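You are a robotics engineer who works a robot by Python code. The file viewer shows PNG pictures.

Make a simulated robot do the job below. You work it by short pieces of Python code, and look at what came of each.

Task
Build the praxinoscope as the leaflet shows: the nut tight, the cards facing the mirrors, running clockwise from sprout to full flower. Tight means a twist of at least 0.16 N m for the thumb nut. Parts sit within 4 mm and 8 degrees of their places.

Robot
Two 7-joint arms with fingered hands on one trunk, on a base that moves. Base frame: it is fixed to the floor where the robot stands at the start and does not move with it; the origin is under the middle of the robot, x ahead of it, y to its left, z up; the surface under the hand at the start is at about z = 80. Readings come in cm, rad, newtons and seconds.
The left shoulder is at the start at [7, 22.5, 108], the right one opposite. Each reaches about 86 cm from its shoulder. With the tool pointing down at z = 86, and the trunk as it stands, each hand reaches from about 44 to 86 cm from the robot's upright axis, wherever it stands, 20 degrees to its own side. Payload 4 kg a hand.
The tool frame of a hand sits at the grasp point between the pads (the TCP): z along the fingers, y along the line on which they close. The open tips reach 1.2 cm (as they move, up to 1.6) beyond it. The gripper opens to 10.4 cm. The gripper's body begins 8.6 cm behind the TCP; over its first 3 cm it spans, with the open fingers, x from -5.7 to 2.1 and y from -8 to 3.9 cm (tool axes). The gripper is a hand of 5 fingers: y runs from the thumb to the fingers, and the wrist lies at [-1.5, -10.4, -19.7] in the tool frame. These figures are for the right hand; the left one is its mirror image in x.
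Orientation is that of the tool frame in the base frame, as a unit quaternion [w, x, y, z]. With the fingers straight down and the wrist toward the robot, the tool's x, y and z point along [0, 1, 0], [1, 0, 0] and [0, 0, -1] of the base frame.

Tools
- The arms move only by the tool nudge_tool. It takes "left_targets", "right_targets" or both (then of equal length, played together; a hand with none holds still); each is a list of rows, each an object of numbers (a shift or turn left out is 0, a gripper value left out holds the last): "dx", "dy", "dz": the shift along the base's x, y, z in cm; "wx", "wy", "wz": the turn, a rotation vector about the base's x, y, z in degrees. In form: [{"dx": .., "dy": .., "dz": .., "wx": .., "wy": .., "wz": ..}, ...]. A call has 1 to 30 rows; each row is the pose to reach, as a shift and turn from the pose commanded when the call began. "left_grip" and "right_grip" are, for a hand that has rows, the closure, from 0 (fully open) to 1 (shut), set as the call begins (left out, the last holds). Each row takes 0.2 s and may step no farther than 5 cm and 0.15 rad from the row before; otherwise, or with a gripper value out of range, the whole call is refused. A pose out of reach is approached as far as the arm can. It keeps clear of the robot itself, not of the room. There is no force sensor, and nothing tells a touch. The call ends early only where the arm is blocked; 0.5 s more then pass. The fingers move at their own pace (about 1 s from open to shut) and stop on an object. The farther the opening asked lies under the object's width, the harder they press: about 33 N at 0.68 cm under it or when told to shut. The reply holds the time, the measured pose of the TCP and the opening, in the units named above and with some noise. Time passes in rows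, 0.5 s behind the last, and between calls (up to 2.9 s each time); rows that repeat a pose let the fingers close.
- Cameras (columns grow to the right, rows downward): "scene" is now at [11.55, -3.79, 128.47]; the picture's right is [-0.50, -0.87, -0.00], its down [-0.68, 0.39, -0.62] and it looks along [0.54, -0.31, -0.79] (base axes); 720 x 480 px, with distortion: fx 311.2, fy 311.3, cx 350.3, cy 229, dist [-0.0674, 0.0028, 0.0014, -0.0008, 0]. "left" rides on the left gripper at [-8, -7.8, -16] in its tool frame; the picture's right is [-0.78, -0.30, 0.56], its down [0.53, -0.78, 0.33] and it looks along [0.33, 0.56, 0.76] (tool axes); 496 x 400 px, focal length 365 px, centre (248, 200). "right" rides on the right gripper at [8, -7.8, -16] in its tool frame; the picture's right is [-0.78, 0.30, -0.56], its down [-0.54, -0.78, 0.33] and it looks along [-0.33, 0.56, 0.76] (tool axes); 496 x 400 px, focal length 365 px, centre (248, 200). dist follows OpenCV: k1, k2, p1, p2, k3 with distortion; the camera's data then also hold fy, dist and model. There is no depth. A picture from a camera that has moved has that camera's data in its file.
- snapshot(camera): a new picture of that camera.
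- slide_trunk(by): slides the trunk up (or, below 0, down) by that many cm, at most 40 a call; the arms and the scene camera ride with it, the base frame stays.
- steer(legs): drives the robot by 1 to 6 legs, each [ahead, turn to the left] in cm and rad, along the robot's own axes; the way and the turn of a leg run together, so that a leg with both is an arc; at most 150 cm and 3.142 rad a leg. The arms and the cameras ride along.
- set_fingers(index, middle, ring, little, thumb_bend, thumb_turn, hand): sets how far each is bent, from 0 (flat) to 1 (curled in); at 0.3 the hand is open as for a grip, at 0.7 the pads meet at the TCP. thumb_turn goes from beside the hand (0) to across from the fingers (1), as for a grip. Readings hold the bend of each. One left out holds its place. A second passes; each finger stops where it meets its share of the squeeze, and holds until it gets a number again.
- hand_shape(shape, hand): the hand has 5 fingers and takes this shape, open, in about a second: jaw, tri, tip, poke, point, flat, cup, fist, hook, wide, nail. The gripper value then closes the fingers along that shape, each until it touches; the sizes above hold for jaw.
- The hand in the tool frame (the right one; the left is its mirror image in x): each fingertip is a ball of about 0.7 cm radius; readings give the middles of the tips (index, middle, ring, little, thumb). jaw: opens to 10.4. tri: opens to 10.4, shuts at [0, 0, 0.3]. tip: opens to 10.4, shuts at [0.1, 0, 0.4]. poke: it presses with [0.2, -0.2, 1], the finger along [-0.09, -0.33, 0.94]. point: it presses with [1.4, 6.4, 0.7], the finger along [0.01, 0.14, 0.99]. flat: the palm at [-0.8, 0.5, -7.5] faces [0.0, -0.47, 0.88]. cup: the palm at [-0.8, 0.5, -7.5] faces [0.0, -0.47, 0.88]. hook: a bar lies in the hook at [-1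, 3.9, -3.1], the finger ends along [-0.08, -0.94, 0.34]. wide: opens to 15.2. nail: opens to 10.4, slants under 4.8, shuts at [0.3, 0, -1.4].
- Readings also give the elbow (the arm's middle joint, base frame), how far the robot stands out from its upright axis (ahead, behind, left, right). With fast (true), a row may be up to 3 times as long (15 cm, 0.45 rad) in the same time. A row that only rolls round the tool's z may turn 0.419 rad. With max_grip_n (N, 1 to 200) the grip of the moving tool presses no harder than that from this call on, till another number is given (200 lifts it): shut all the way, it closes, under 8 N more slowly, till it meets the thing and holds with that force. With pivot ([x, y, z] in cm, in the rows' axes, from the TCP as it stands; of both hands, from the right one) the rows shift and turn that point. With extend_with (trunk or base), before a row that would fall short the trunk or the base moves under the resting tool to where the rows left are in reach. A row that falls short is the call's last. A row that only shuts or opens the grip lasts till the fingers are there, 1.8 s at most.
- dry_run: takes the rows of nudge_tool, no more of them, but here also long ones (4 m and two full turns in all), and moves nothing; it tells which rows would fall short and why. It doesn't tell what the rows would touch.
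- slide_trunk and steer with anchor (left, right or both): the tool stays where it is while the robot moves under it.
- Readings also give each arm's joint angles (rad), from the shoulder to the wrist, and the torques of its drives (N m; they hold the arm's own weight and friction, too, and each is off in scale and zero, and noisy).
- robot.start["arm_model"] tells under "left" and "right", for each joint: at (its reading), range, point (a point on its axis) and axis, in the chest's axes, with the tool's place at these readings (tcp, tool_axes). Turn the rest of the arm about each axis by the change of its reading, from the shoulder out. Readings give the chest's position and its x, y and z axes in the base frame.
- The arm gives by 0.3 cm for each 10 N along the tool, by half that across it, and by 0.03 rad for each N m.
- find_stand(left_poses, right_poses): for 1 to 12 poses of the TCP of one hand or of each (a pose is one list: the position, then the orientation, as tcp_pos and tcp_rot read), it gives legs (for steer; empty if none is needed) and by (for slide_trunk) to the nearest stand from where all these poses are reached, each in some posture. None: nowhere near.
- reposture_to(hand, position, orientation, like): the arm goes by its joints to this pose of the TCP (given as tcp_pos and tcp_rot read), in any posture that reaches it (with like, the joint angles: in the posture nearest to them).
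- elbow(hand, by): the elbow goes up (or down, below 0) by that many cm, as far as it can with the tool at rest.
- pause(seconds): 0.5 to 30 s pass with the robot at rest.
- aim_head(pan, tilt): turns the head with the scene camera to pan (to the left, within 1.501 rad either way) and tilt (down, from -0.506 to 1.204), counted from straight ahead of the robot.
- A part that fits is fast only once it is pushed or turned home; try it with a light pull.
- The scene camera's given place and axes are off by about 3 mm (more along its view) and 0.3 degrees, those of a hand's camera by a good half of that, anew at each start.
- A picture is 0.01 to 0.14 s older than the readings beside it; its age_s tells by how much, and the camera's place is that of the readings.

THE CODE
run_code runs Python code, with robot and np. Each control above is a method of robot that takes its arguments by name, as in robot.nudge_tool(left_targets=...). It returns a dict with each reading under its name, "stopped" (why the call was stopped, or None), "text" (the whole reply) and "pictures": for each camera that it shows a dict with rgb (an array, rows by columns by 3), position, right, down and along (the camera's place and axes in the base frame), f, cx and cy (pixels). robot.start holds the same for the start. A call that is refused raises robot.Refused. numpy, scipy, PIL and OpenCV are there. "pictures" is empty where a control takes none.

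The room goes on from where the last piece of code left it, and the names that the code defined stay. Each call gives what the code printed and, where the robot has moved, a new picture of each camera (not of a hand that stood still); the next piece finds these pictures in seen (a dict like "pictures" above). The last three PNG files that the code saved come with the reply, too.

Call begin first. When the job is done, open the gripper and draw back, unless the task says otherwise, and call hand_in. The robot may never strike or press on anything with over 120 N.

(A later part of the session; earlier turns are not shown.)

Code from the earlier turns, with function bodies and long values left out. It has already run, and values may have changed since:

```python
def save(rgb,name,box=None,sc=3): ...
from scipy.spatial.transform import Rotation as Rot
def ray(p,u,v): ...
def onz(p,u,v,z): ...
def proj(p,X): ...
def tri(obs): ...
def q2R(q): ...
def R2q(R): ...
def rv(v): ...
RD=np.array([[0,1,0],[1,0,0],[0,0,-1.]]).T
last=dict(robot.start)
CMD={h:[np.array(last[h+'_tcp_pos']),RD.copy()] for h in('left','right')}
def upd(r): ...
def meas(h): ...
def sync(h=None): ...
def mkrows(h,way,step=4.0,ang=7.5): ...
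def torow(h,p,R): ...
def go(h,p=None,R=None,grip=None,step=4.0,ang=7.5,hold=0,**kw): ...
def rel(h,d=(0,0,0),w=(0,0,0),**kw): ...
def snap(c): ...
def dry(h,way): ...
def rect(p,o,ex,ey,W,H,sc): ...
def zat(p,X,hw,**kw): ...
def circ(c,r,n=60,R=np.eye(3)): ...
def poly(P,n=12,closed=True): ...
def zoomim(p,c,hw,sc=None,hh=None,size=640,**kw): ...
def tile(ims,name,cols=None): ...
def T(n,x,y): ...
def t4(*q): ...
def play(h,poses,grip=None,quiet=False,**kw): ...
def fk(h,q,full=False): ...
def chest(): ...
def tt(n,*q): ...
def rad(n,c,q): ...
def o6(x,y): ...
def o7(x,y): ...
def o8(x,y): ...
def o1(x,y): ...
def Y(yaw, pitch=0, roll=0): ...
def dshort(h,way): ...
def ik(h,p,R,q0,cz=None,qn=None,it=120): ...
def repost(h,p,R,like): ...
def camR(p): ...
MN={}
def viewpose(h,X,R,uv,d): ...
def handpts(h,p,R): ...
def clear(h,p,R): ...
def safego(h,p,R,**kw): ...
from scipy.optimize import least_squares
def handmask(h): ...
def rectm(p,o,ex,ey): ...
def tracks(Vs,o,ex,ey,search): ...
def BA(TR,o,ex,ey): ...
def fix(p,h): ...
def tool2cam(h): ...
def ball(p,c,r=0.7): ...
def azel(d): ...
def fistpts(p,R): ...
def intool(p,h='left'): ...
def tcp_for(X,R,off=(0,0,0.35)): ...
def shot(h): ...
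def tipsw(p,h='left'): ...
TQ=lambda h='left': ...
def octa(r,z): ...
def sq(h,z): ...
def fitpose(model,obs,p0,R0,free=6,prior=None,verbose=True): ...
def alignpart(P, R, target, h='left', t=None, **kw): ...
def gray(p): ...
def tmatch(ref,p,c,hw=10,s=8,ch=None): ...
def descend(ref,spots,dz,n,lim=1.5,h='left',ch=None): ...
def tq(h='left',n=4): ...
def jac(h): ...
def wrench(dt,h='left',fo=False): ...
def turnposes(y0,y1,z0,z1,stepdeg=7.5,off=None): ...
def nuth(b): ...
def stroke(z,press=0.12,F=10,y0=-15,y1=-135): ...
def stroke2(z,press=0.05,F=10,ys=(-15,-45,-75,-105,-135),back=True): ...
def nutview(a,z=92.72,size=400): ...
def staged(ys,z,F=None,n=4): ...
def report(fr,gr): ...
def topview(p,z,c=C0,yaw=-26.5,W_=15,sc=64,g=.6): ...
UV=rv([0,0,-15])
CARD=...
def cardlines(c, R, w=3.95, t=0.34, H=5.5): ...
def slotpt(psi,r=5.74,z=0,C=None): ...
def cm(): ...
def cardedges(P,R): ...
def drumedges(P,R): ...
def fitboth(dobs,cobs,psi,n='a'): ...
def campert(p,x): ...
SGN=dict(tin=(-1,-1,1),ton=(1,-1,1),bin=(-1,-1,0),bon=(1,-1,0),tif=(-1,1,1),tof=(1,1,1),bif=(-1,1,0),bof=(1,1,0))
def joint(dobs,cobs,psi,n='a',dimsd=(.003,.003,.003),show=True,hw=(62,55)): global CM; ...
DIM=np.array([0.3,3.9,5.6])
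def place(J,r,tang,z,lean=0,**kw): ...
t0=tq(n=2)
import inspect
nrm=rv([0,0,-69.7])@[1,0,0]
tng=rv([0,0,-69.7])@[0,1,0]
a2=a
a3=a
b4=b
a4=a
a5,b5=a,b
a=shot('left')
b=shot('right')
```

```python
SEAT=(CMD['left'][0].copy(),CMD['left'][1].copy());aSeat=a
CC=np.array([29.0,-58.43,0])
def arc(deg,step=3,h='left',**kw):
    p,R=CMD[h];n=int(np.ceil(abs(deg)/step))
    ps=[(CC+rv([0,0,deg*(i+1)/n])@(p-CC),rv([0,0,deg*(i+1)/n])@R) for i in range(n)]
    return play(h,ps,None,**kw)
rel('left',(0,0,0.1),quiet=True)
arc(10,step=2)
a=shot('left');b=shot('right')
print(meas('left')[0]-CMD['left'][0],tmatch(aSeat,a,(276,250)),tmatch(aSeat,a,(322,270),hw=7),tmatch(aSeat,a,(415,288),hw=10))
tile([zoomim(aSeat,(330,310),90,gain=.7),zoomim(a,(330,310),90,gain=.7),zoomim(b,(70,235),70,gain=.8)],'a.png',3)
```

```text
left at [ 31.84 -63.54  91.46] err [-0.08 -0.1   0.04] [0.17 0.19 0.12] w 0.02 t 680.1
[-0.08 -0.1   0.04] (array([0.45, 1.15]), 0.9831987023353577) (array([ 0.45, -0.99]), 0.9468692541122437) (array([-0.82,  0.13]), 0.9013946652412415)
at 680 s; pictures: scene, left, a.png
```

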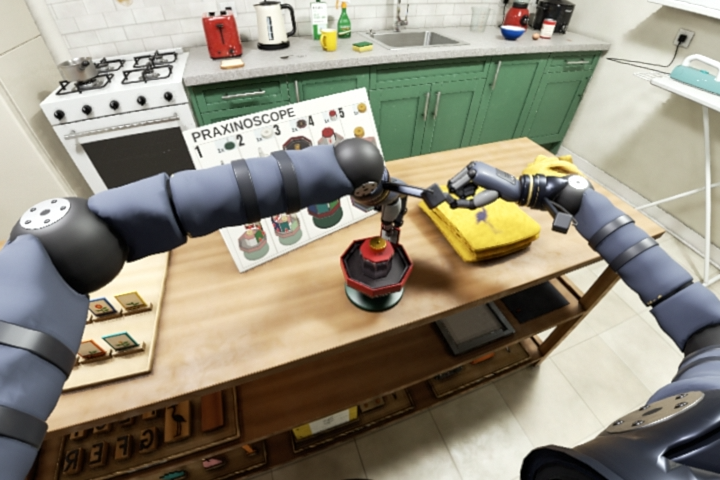

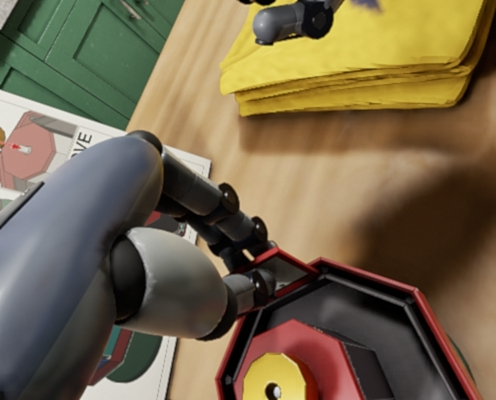

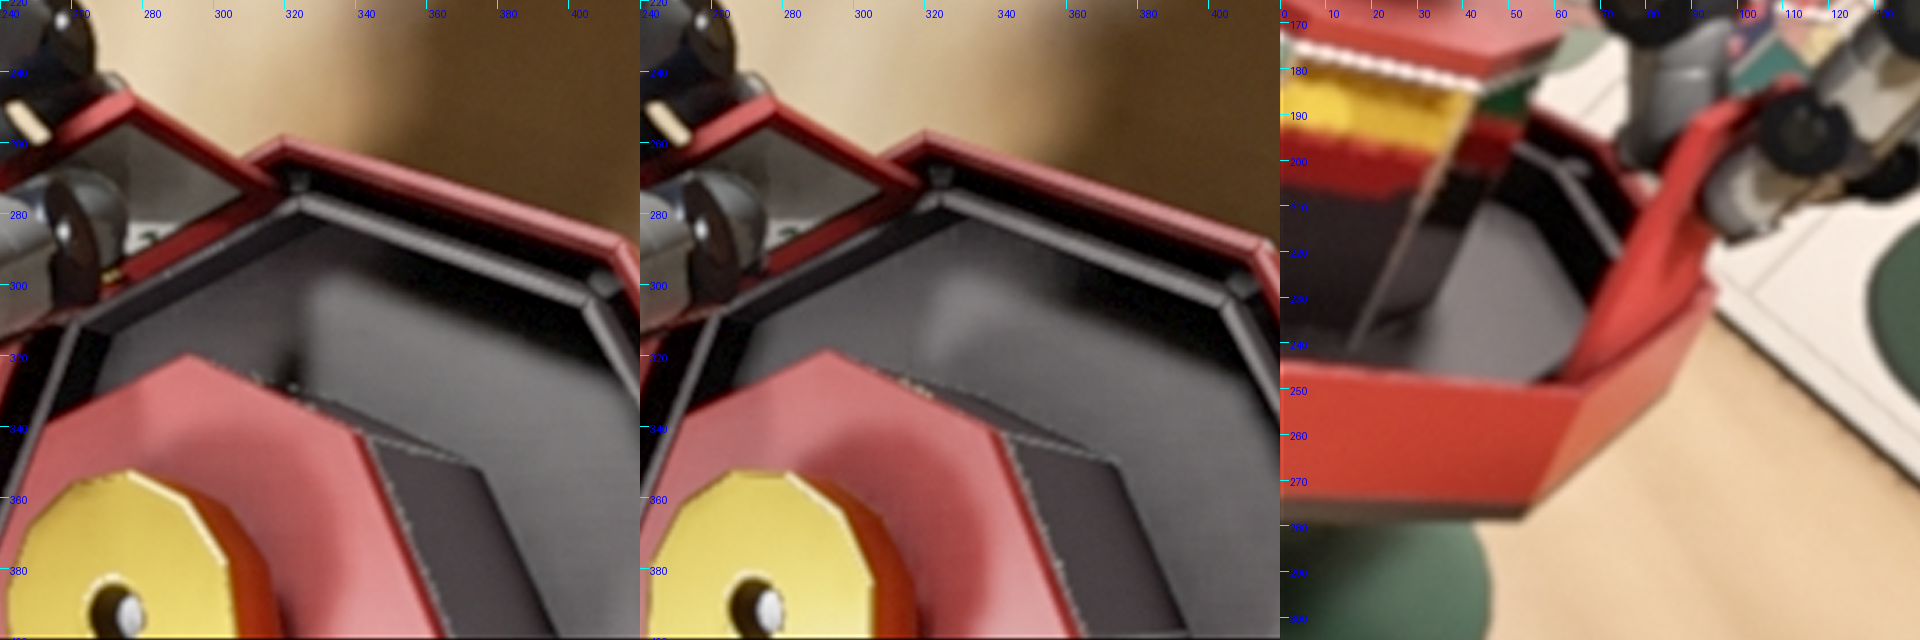

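```python
arc(35,step=3)
a=shot('left');b=shot('right')
print(meas('left')[0]-CMD['left'][0],tmatch(aSeat,a,(276,250)),tmatch(aSeat,a,(322,270),hw=7),tmatch(aSeat,a,(415,288),hw=10))
tile([zoomim(aSeat,(330,310),90,gain=.7),zoomim(a,(330,310),90,gain=.7),zoomim(b,(70,215),70,gain=.8)],'a.png',3)
print(last['text'] if isinstance(last,dict) else last)
```

```text
left at [ 34.27 -60.89  91.48] err [ 0.   -0.03  0.06] [-0.24  0.42  0.1 ] w 0.02 t 682.8
[ 0.   -0.03  0.06] (array([-0.07,  0.96]), 0.9572067260742188) (array([1.63, 0.24]), 0.7889718413352966) (array([0.34, 3.81]), 0.8840216398239136)
taken
at 683 s; pictures: scene, left, a.png
```

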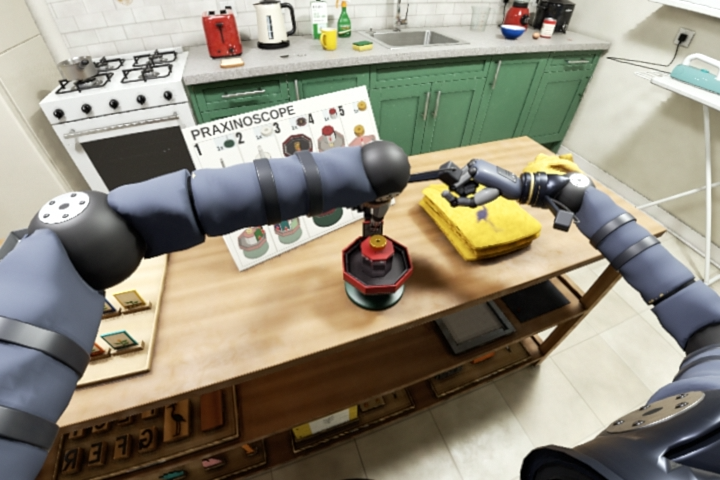

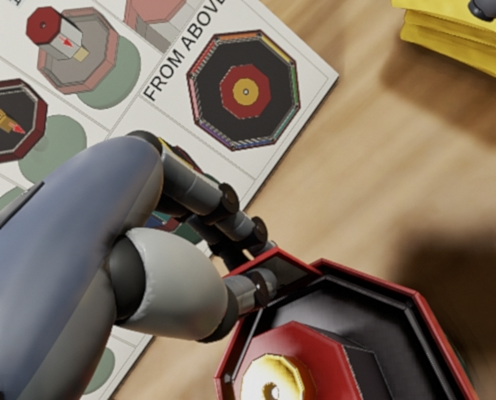

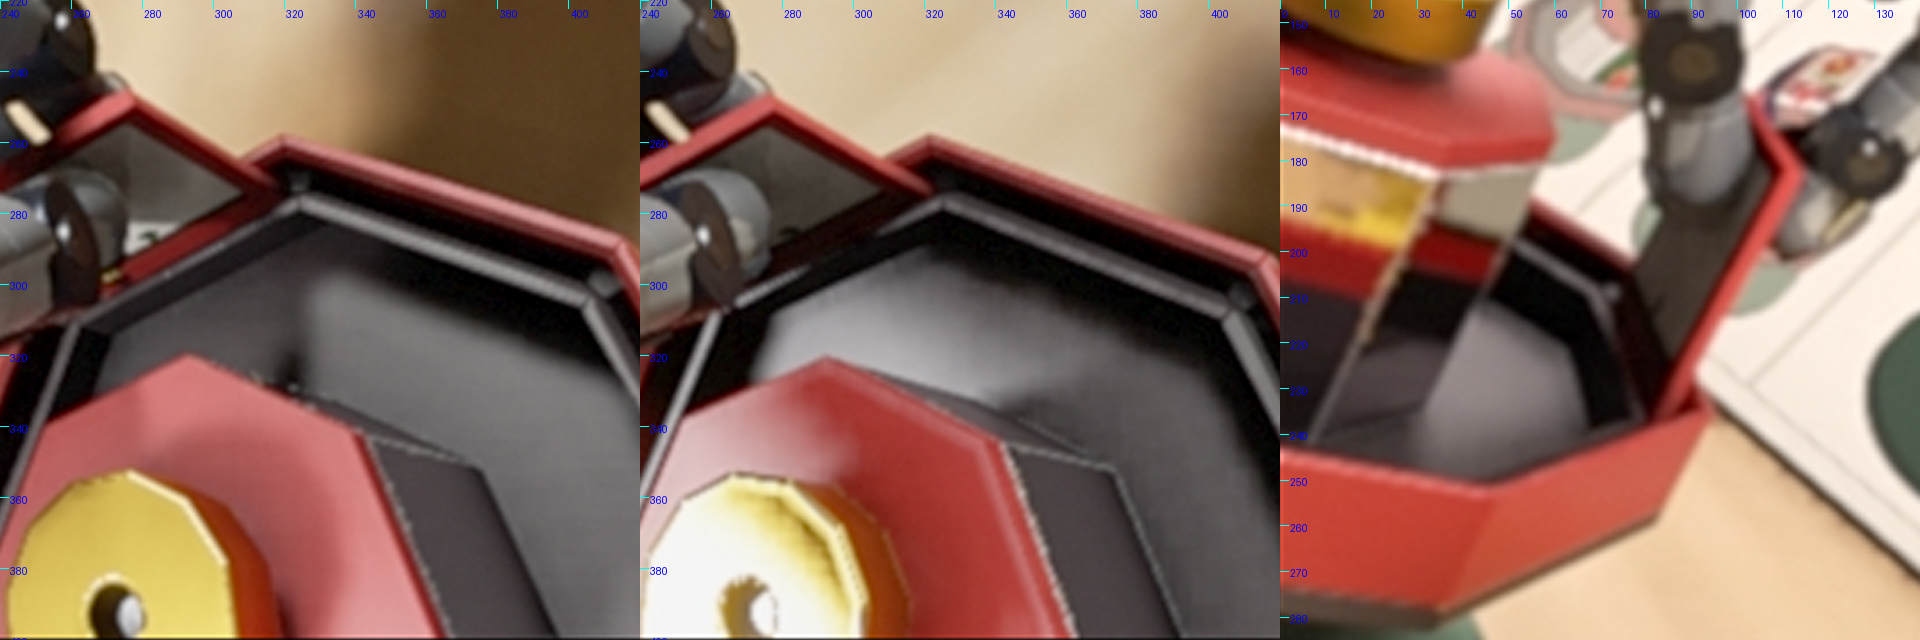

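```python
arc(2.5,step=1.5,quiet=True);arc(-1,step=1,quiet=True)
rel('left',grip=0.88,hold=3)
a6=shot('left');b6=shot('right');print(a6['tips']['left'])
rel('left',(0,0,2.0),step=0.5)
a=shot('left');b=shot('right')
tile([zoomim(a6,(300,290),90,gain=.7),zoomim(b6,(70,215),70,gain=.8),zoomim(a,(320,290),90,gain=.7),zoomim(b,(70,215),70,gain=.8)],'a.png',2)
```

```text
left at [ 34.4  -60.87  91.45] err [ 0.07 -0.15  0.03] [-0.03  0.48  0.25] w 1.25 t 685.9
[[-0.96  1.38  0.46]
 [ 0.82  1.33  0.37]
 [ 2.45 -0.69 -5.62]
 [ 3.57 -0.92 -6.16]
 [-0.04 -1.38  0.29]]
left at [ 34.31 -60.78  93.39] err [-0.02 -0.06 -0.03] [-0.03  0.48  0.25] w 1.25 t 687.0
at 687 s; pictures: scene, left, a.png
```

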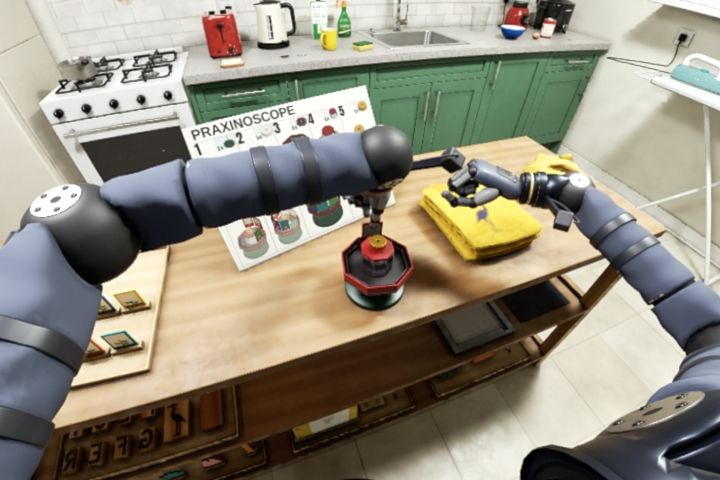

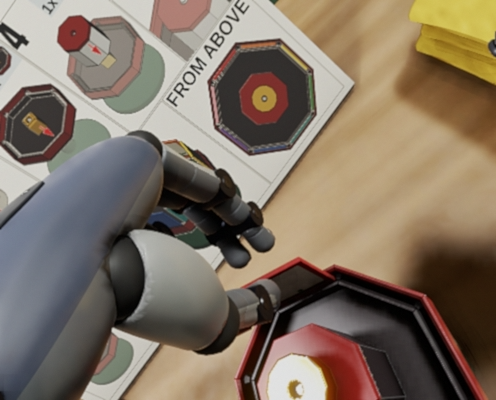

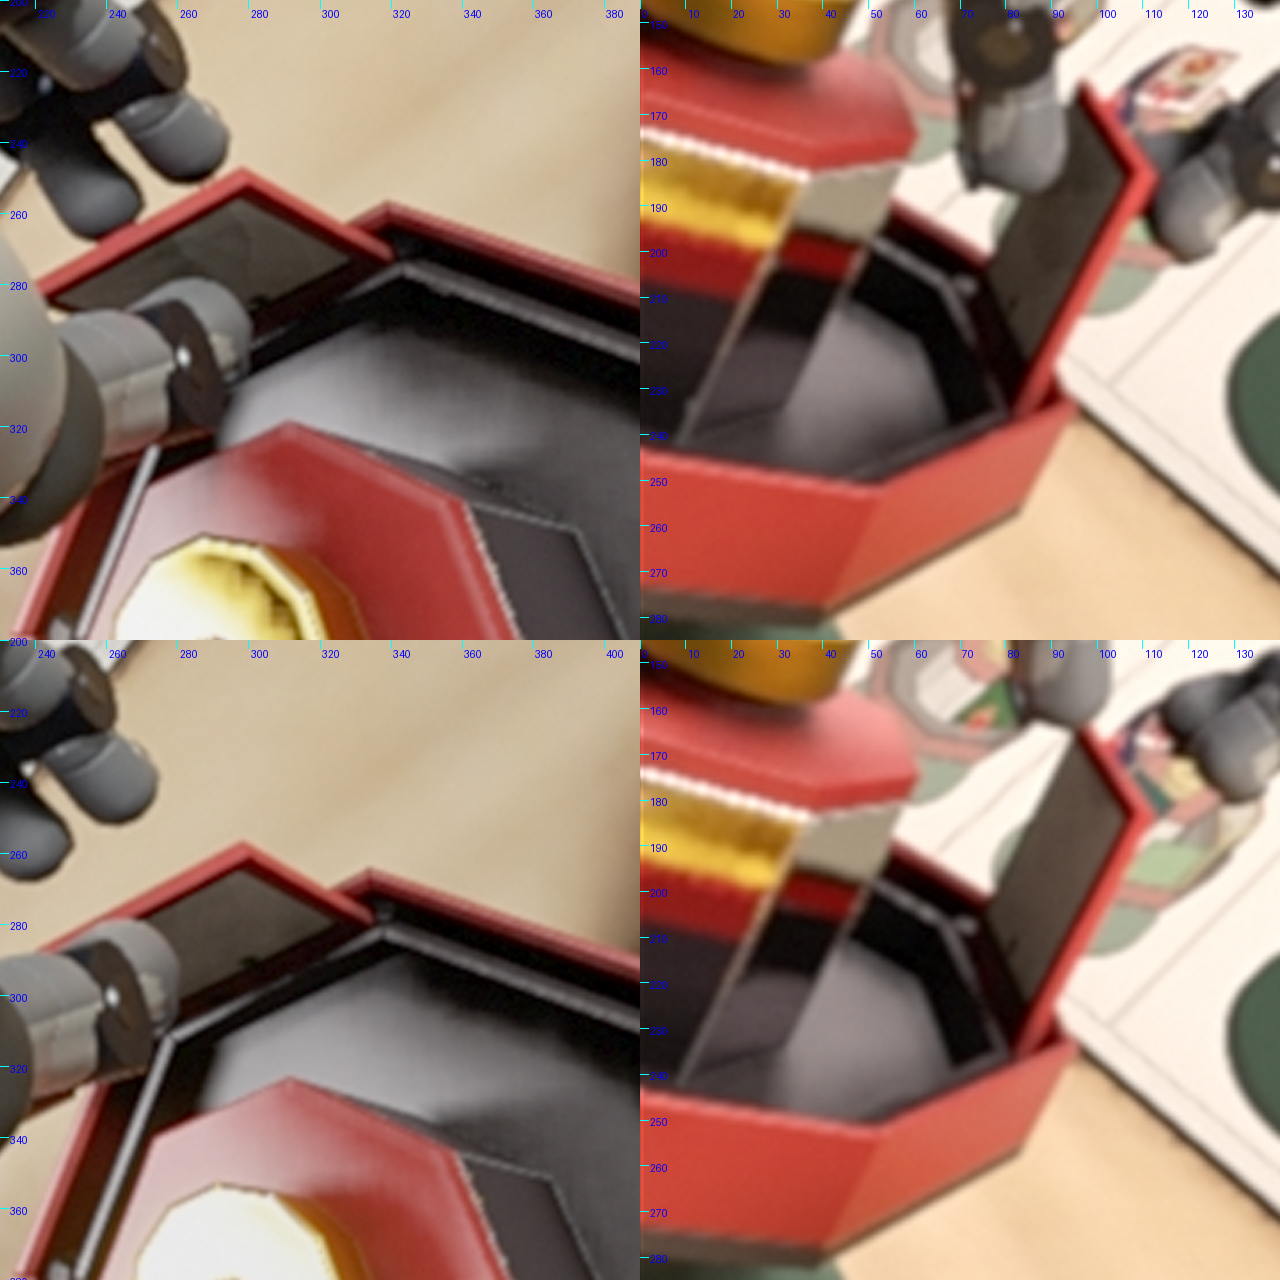

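```python
bRef=b
def tocard(name):
    c=CARD[name]
    go('left',[CMD['left'][0][0],CMD['left'][0][1],98],step=2.5,quiet=True)
    go('left',[38,-42,98],Y(-15),grip=0.8,quiet=True)
    go('left',c+[0,0,11],Y(-15),quiet=True)
    go('left',c+[0,0,2.5]+0.2*UV[:,0],step=2.5)
    p=shot('left')
    return p
a=tocard('orange')
L=cardlines(CARD['orange'],UV)
tile([zat(a,CARD['orange']+[0,0,-1.5],70,gain=.7,lines=L),zat(a,CARD['orange']+[0,0,-1.5],70,gain=.7)],'a.png',2)
```

```text
left at [40.72 -8.09 88.94] err [0.12 0.07 0.07] [-0.35  0.45  0.05] w 2.04 t 693.1
at 693 s; pictures: scene, left, a.png
```

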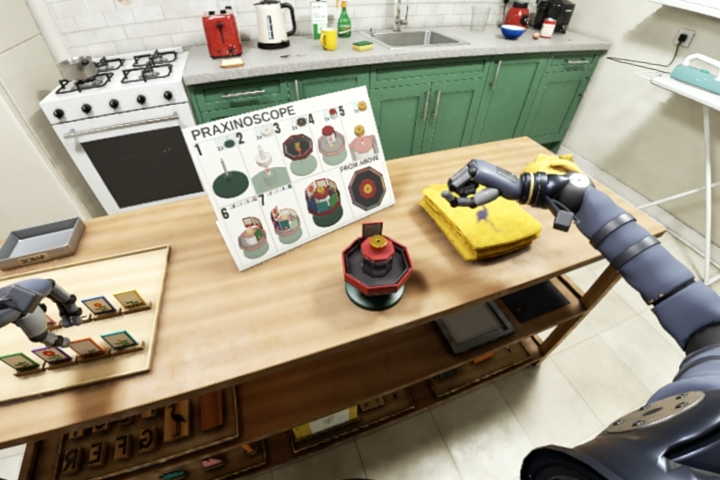

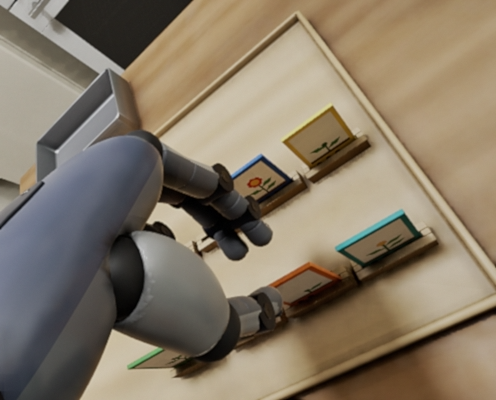

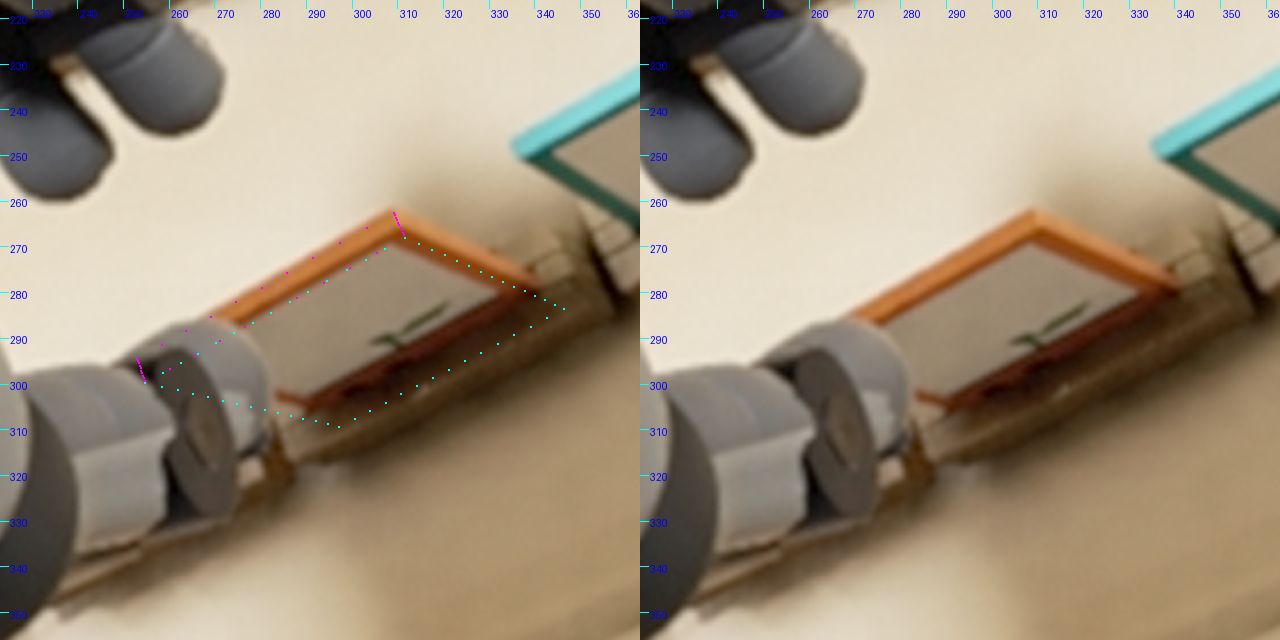

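```python
def grab(name,off=0.12):
    c=CARD[name]
    go('left',c+[0,0,-0.77]+off*UV[:,0],step=1.0,quiet=True)
    p0=shot('left')
    rel('left',grip=1.0,max_grip_n=7,hold=4)
    p1=shot('left')
    rel('left',(0,0,1.6),step=0.4,quiet=True)
    rel('left',(0,0,4),step=1.5)
    p2=shot('left');print(p2['tips']['left'][[0,1,4]])
    tile([zoomim(p,(290,275),55,gain=.7) for p in (p0,p1,p2)],'a.png',3)
    return p2
a=grab('orange')
```

```text
left at [40.57 -8.23 85.71] err [ 0.04 -0.09  0.11] [-0.28  0.36  0.05] w 0.13 t 696.3
left at [40.45 -8.16 91.24] err [-0.08 -0.02  0.04] [-0.28  0.36  0.05] w 0.12 t 698.8
[[-0.9   0.37  0.39]
 [ 0.83  0.64  0.32]
 [ 0.   -0.91  0.13]]
at 699 s; pictures: scene, left, a.png
```

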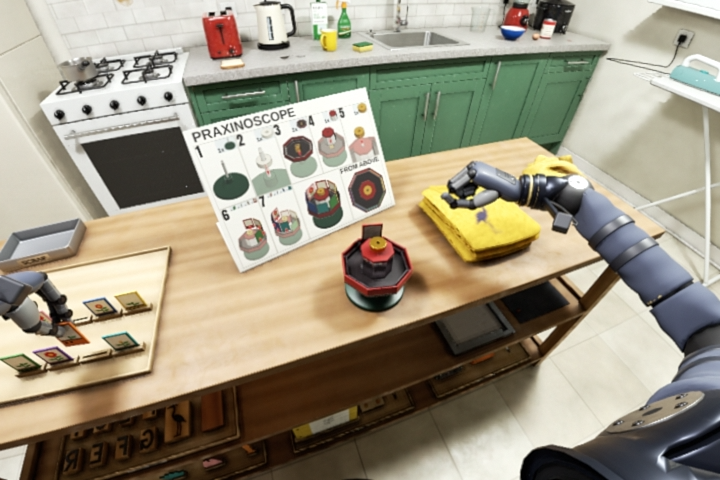

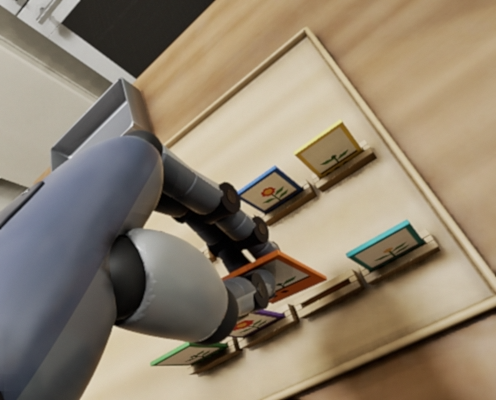

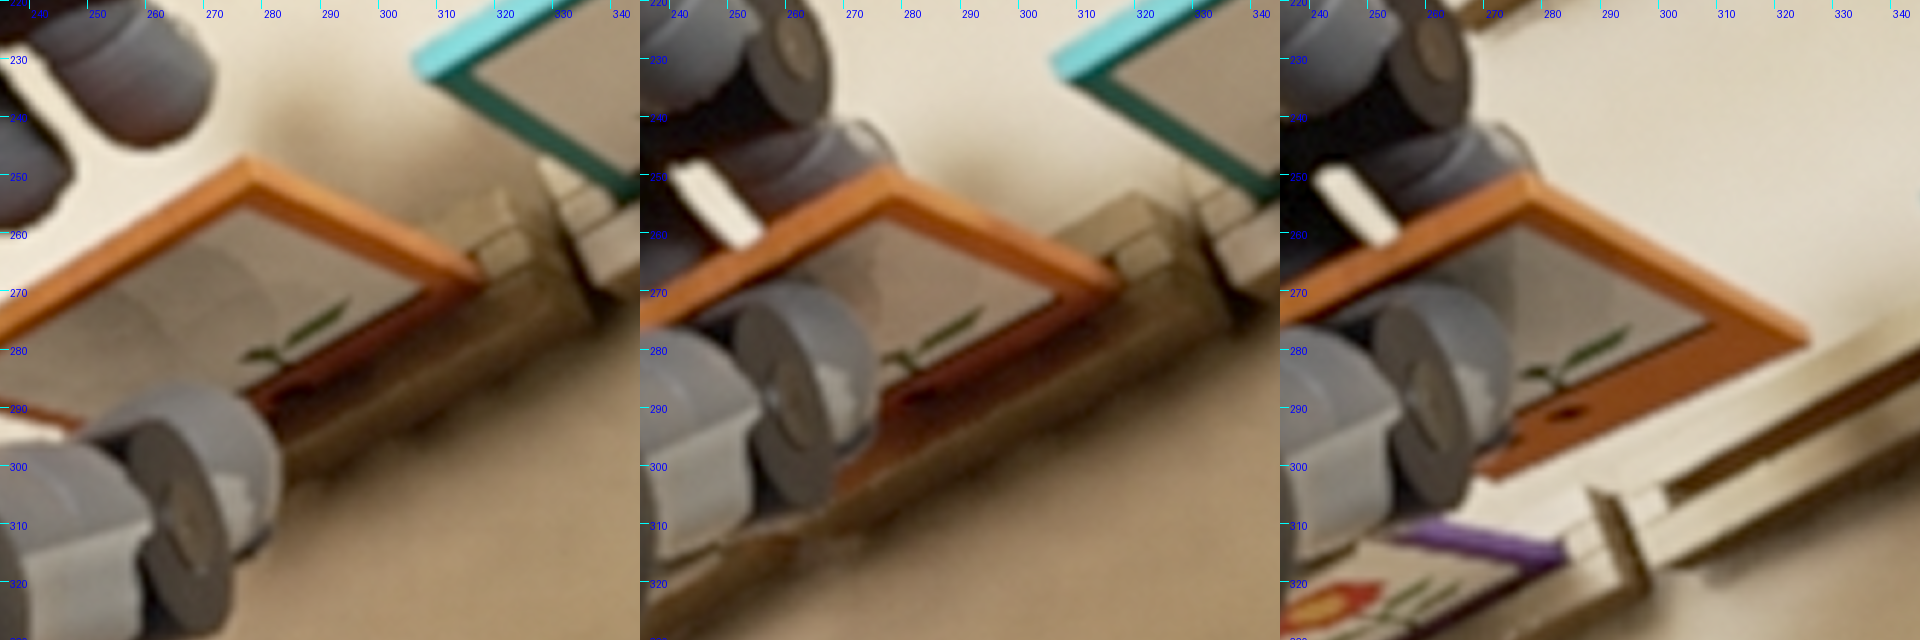

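```python
pT=dict(a);pT['position']=MN['left'][0].copy();pT['right'],pT['down'],pT['along']=MN['left'][1].T
def inhand(obs):
    P0=np.array([0.05,-.25,4.85]);R0_=RD.T
    def un(x): return P0+x[:3],Rot.from_rotvec(x[3:]).as_matrix()@R0_
    def f(x):
        P,R=un(x)
        r=[proj(pT,P+R@(np.array(SGN[k])*DIM*[.5,.5,1]))[0]-np.array(v) for k,v in obs.items()]
        return np.r_[np.concatenate(r)/0.5,x/[.3,.5,.08,.1,.02,.1]]
    s=least_squares(f,np.zeros(6));P,R=un(s.x)
    print('inhand',P,np.degrees(s.x[3:]),'res',np.round(s.fun[:-6]*.5,1));return P,R
IH={'red':inhand(dict(ton=(276,246),tin=(278,251),bin=(325.3,277),bif=(273,305.5)))}
IH['orange']=inhand(dict(ton=(277,249),tin=(278.3,254),bin=(326.2,279),bif=(272,303)))
# the red card's foot pose at entry, by commanded hand pose
PE=np.array([SEAT[0][0],SEAT[0][1],92.57])+SEAT[1]@IH['red'][0];RE=SEAT[1]@IH['red'][1]
print(PE,PE-CC,np.degrees(Rot.from_matrix(rv([0,0,69.7])@RE).as_rotvec()))
def handfor(name,dz=0,dpsi=0,dr=0,dt=0):
    Q=rv([0,0,dpsi]);P=CC+Q@(PE+nrm*dr+tng*dt-CC)+[0,0,dz];R=Q@RE@IH[name][1].T
    return P-R@IH[name][0],R
def carry(name):
    go('left',[CMD['left'][0][0],CMD['left'][0][1],99.5],step=3,quiet=True)
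    go('left',[36,-42,100],Y(-45),quiet=True)
    p,R=handfor(name);go('left',[p[0],p[1],100],R,quiet=True)
    go('left',*handfor(name,dz=1.3),step=2)
carry('orange')
a=shot('left');b=shot('right')
tile([zoomim(a,(310,290),60,gain=.55,size=900),zoomim(b,(80,215),60,gain=.8,size=900)],'a.png',2)
```

```text
inhand [ 0.07 -0.31  4.87] [ 2.93  0.53 -0.08] res [-0.  -0.1 -0.1  0.1  0.2 -0.1 -0.2  0.1]
inhand [ 0.06 -0.3   4.86] [2.65 0.25 4.45] res [-0.2 -0.2  0.1  0.2  0.  -0.  -0.   0. ]
[ 31.   -63.82  87.69] [ 2.   -5.39 87.69] [-0.14 -0.07 -0.08]
left at [ 31.07 -63.87  93.83] err [ 0.06  0.02 -0.03] [0.1  0.   0.18] w 0.03 t 705.6
at 706 s; pictures: scene, left, a.png
```

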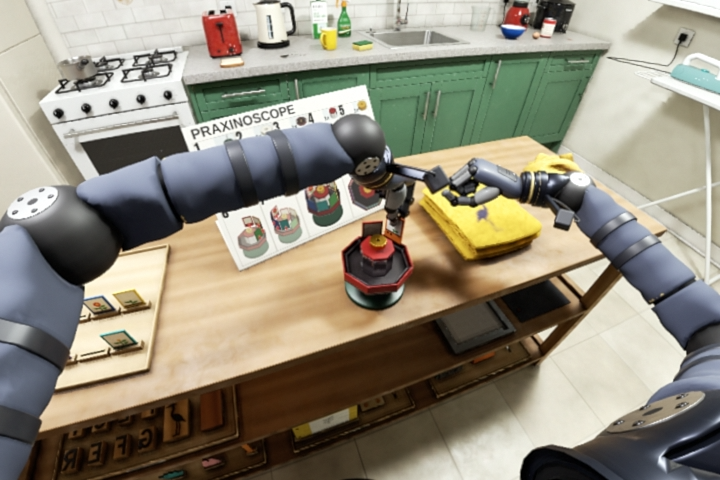

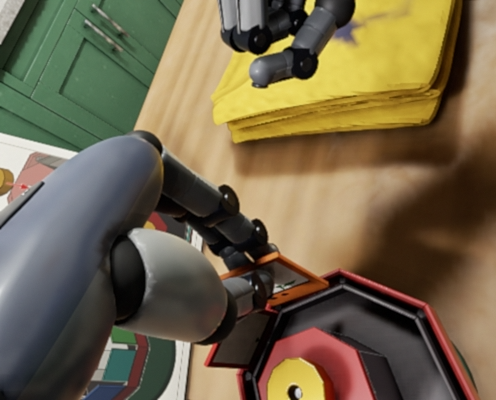

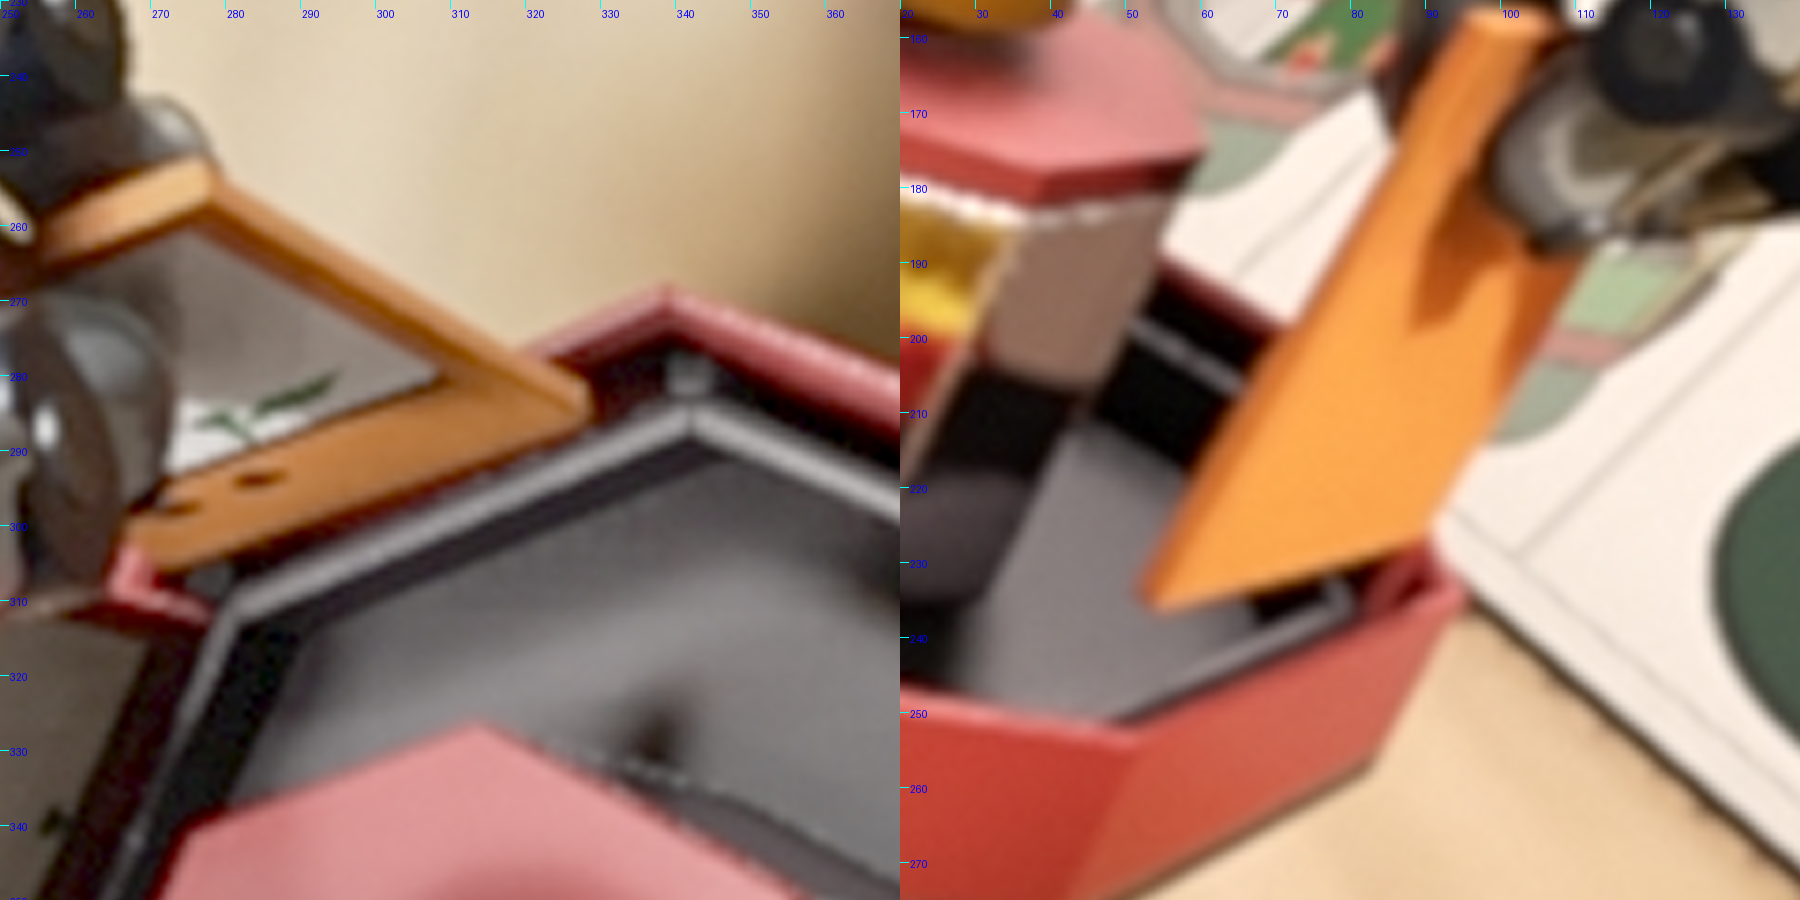

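```python
aa=a
for i in range(3):
    upd(robot.pause(seconds=1.5));a=shot('left')
    print(tmatch(aa,a,(277,256)),tmatch(aa,a,(308,280),hw=6),a['tips']['left'][[0,1,4]].ravel())
print({k:v for k,v in last.items() if 'bend' in k or 'finger' in k or 'open' in k or 'width' in k})
print(last.keys())
tile([zoomim(a,(285,275),55,gain=.6,size=1100)],'a.png',1)
```

```text
(array([-0.04, -0.24]), 0.994175136089325) (array([ 0.32, -0.31]), 0.9647775292396545) [-0.85  0.39  0.44  0.95  0.7   0.34  0.15 -0.85  0.24]
(array([ 0.55, -0.28]), 0.9885896444320679) (array([ 0.72, -0.43]), 0.9340760707855225) [-0.95  0.48  0.37  0.82  0.63  0.43  0.15 -0.85  0.24]
(array([ 0.72, -1.13]), 0.9849738478660583) (array([ 0.96, -1.23]), 0.9722610116004944) [-0.95  0.48  0.37  0.82  0.63  0.43  0.06 -0.96  0.27]
{'left_grip_width': 0.03, 'left_bend': [0.7, 0.7, 1.0, 1.0, 0.68, 1.0], 'left_fingertips': [[-0.95, 0.48, 0.37], [0.82, 0.63, 0.43], [2.4, -0.45, -6.65], [3.72, -0.67, -7.1], [0.06, -0.96, 0.27]], 'right_grip_width': 9.6, 'right_bend': [1.0, 1.0, 1.0, 1.0, 0.85, 0.85], 'right_fingertips': [[0.63, -0.39, -5.79], [-1.01, -0.64, -5.75], [-2.5, -1.01, -6.19], [-3.69, -1.07, -6.66], [1.92, 1.81, -1.97]]}
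dict_keys(['stopped', 'text', 'clock', 'left_tcp_pos', 'left_tcp_rot', 'left_grip_width', 'left_shape', 'left_bend', 'left_fingertips', 'left_joint angles', 'left_joint torques', 'left_elbow', 'right_tcp_pos', 'right_tcp_rot', 'right_grip_width', 'right_shape', 'right_bend', 'right_fingertips', 'right_joint angles', 'right_joint torques', 'right_elbow', 'trunk travel left (down, up)', 'robot x, y, heading', 'stands out', 'chest position', 'chest axes', 'head pan, tilt', 'pictures', 'arm_model', "right joints allow a turn about the tool's z of", 'taken', "left joints allow a turn about the tool's z of", 'left hand out of reach, approached as far as the arm can'])
at 710 s; pictures: scene, a.png
```

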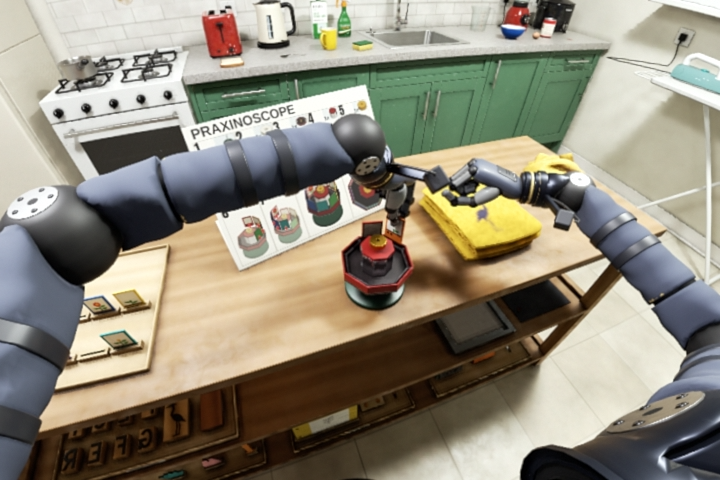

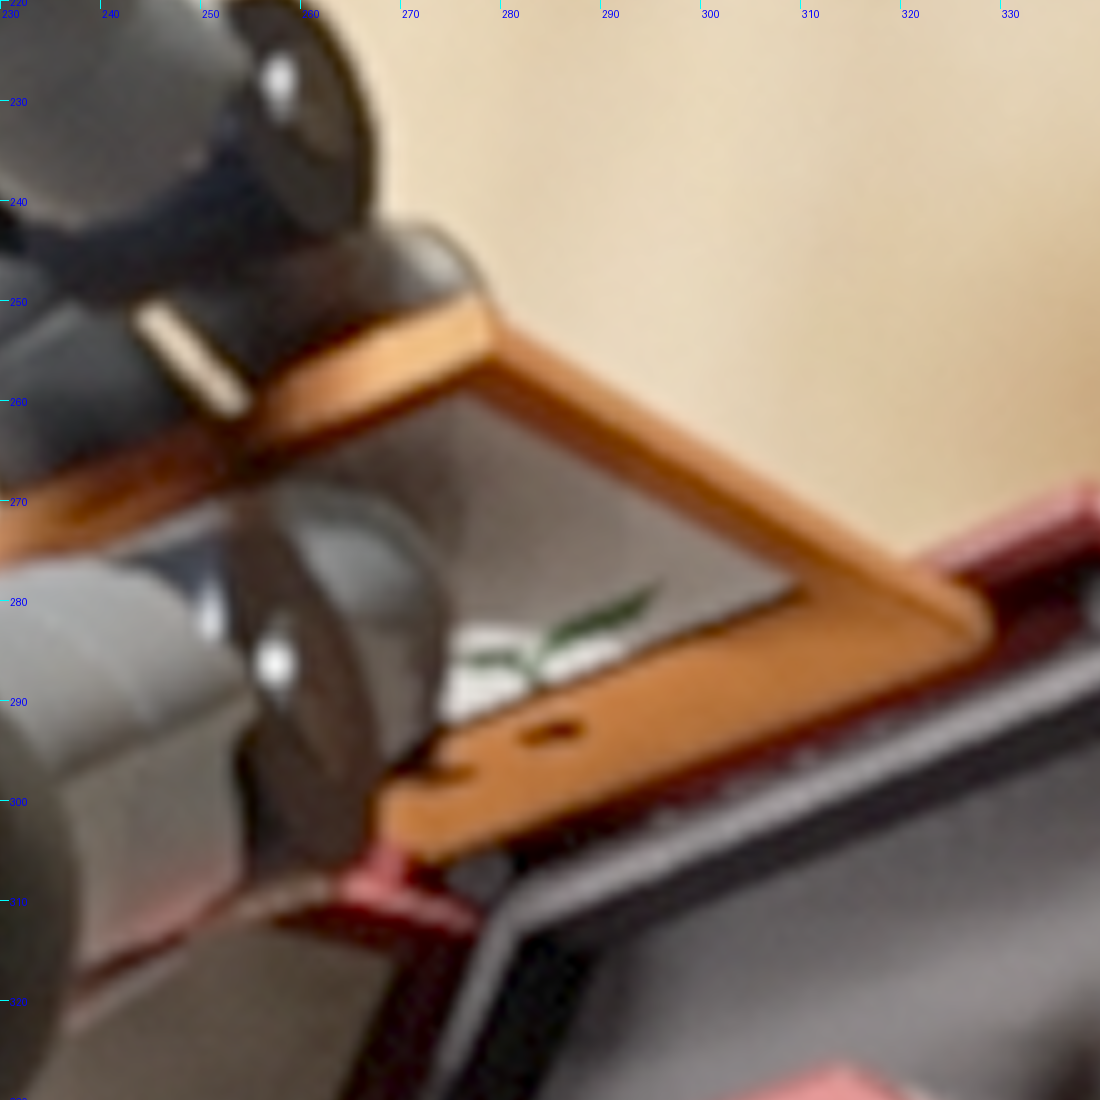

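```python
rel('left',max_grip_n=10,hold=4)
for i in range(5):
    a=shot('left')
    print(tmatch(aa,a,(277,256))[0],tmatch(aa,a,(308,280),hw=6)[0],tmatch(aa,a,(280,292),hw=6)[0],a['tips']['left'][[0,1,4]].ravel(),last['left_grip_width'])
    upd(robot.pause(seconds=1.5))
a=shot('left')
tile([zoomim(a,(305,280),55,gain=.6,size=1100)],'a.png',1)
```

```text
left at [ 31.06 -63.89  93.84] err [ 0.05 -0.   -0.02] [0.1  0.   0.18] w 0.0 t 711.1
[ 0.13 -1.41] [-0.46 -1.77] [ 0.12 -0.25] [-0.78  0.38  0.34  0.94  0.56  0.29  0.01 -0.81  0.37] 0.0
[ 0.12 -1.41] [-0.46 -1.77] [ 0.12 -0.25] [-0.78  0.38  0.34  0.94  0.56  0.29  0.01 -0.81  0.37] 0.0
[ 0.12 -1.41] [-0.45 -1.79] [ 0.12 -0.25] [-0.78  0.38  0.34  0.94  0.56  0.29  0.01 -0.81  0.37] 0.0
[-0.21 -1.31] [ 0.12 -1.26] [-0.18 -0.38] [-0.78  0.38  0.34  0.93  0.65  0.4   0.05 -0.77  0.2 ] 0.0
[-0.2 -1.3] [ 0.12 -1.26] [-0.18 -0.38] [-0.78  0.38  0.34  0.93  0.65  0.4   0.05 -0.77  0.2 ] 0.0
at 719 s; pictures: scene, a.png
```

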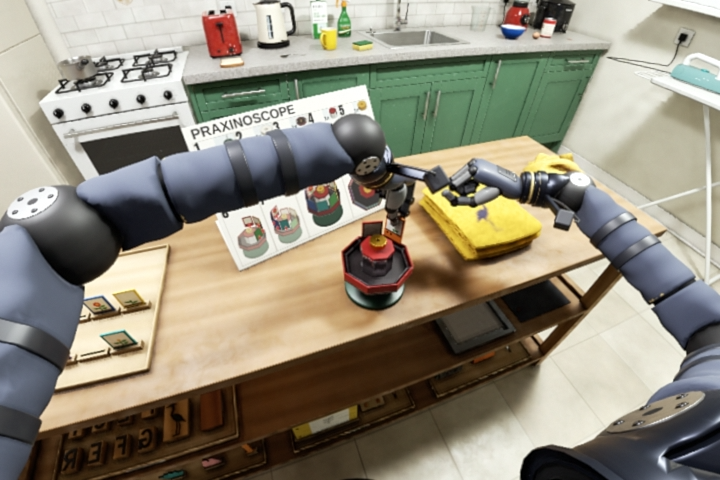

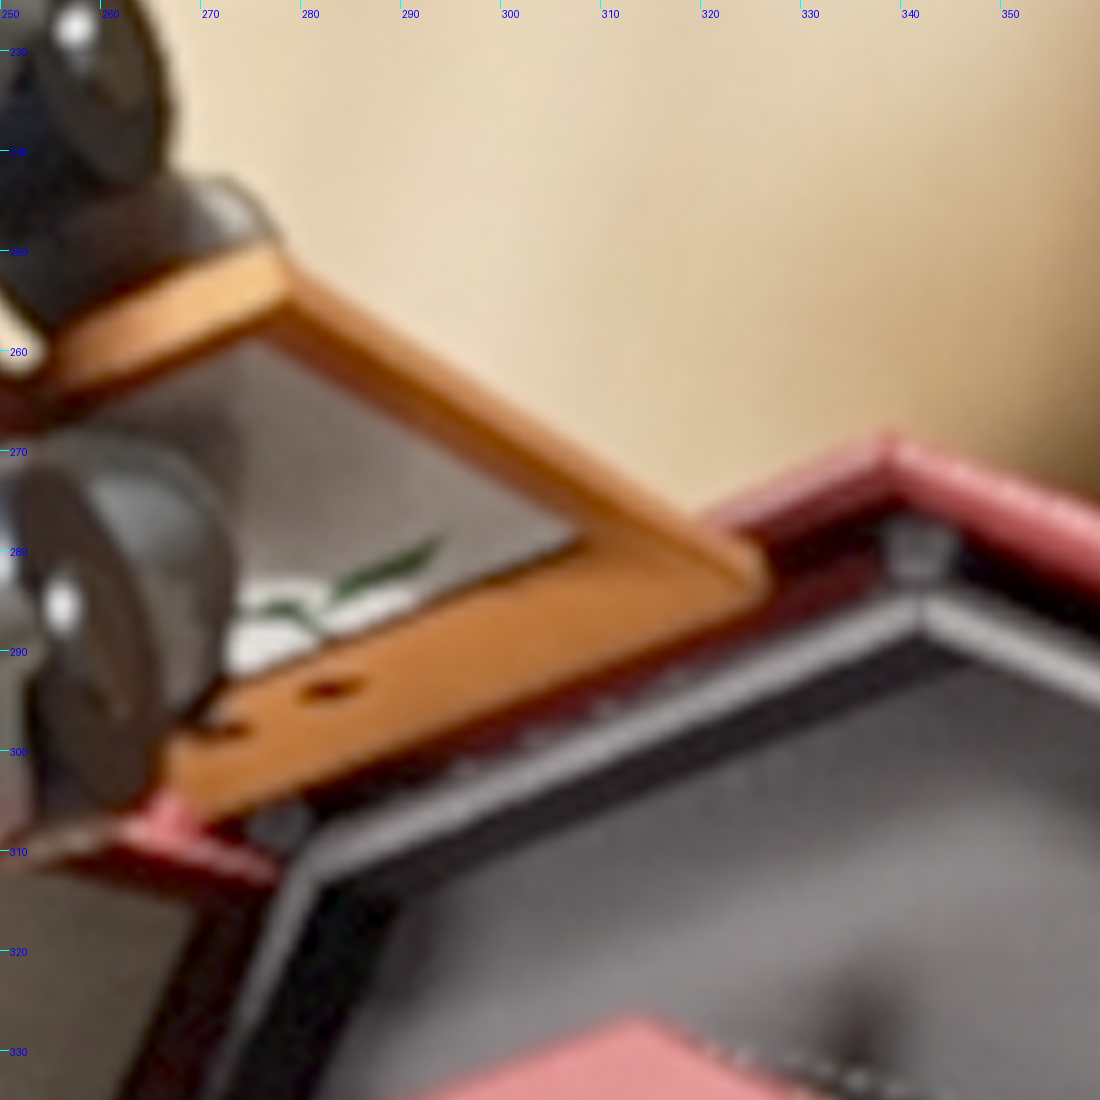

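```python
def camcmd(p):
    q=dict(p);t,R=p['cmd']['left'];q['position']=t+R@MN['left'][0];q['right'],q['down'],q['along']=(R@MN['left'][1]).T;return q
def slotw(p,n,f):
    q=camcmd(p);N=onz(q,*n,87.52);F=onz(q,*f,87.52);d=F-N
    return (N+F)/2,np.degrees(np.arctan2(d[1],d[0]))-90,np.linalg.norm(d)
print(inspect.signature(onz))
S0=slotw(a2,(332.1,279.0),(270.8,311));print(S0)
S1=slotw(a,(342,286.5),(281,311.5));print(S1)
def inhand(obs,edge=None):
    P0=np.array([0.05,-.25,4.85]);R0_=RD.T
    def un(x): return P0+x[:3],Rot.from_rotvec(x[3:]).as_matrix()@R0_
    def f(x):
        P,R=un(x);g=lambda k:proj(pT,P+R@(np.array(SGN[k])*DIM*[.5,.5,1]))[0]
        r=[g(k)-np.array(v) for k,v in obs.items()]
        if edge is not None:
            d=g('bif')-g('bin');d/=np.linalg.norm(d);e=np.array(edge)-g('bin');r.append([d[0]*e[1]-d[1]*e[0]])
        return np.r_[np.concatenate(r)/0.5,x/[.3,.5,.08,.1,.02,.1]]
    s=least_squares(f,np.zeros(6));P,R=un(s.x)
    print('inhand',P,np.degrees(s.x[3:]),'res',np.round(s.fun[:-6]*.5,1));return P,R
IH['orange']=inhand(dict(ton=(277,249.5),tin=(278.6,254.8),bin=(327,284)),edge=(270,307.5))
```

```text
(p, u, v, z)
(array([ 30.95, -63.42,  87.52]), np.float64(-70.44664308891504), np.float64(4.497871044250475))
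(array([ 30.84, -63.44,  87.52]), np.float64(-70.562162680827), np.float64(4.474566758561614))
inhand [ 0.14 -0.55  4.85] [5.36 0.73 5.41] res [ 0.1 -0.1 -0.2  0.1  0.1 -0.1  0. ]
at 719 s; pictures: none, as the robot has not moved
```

```python
def entry(name,S,dz=0,dr=0,dt=0):
    Q=rv([0,0,S[1]-S0[1]]);P=S[0]+Q@(PE+nrm*dr+tng*dt-S0[0])+[0,0,dz];R=Q@RE@IH[name][1].T
    return P-R@IH[name][0],R
go('left',*entry('orange',S1,dz=0.9),step=0.5,quiet=True)
go('left',*entry('orange',S1,dz=0.05),step=0.4)
a=shot('left');b=shot('right')
def look(ref=None):
    tile([zoomim(a2 if ref is None else ref,(300,285),45,gain=.55),zoomim(a,(300,285),45,gain=.55),zoomim(b,(75,225),40,gain=.8)],'a.png',3)
look()
```

```text
left at [ 30.81 -63.98  92.59] err [-0.08 -0.05 -0.04] [0.37 0.41 0.03] w 0.03 t 720.7
at 721 s; pictures: scene, left, a.png
```

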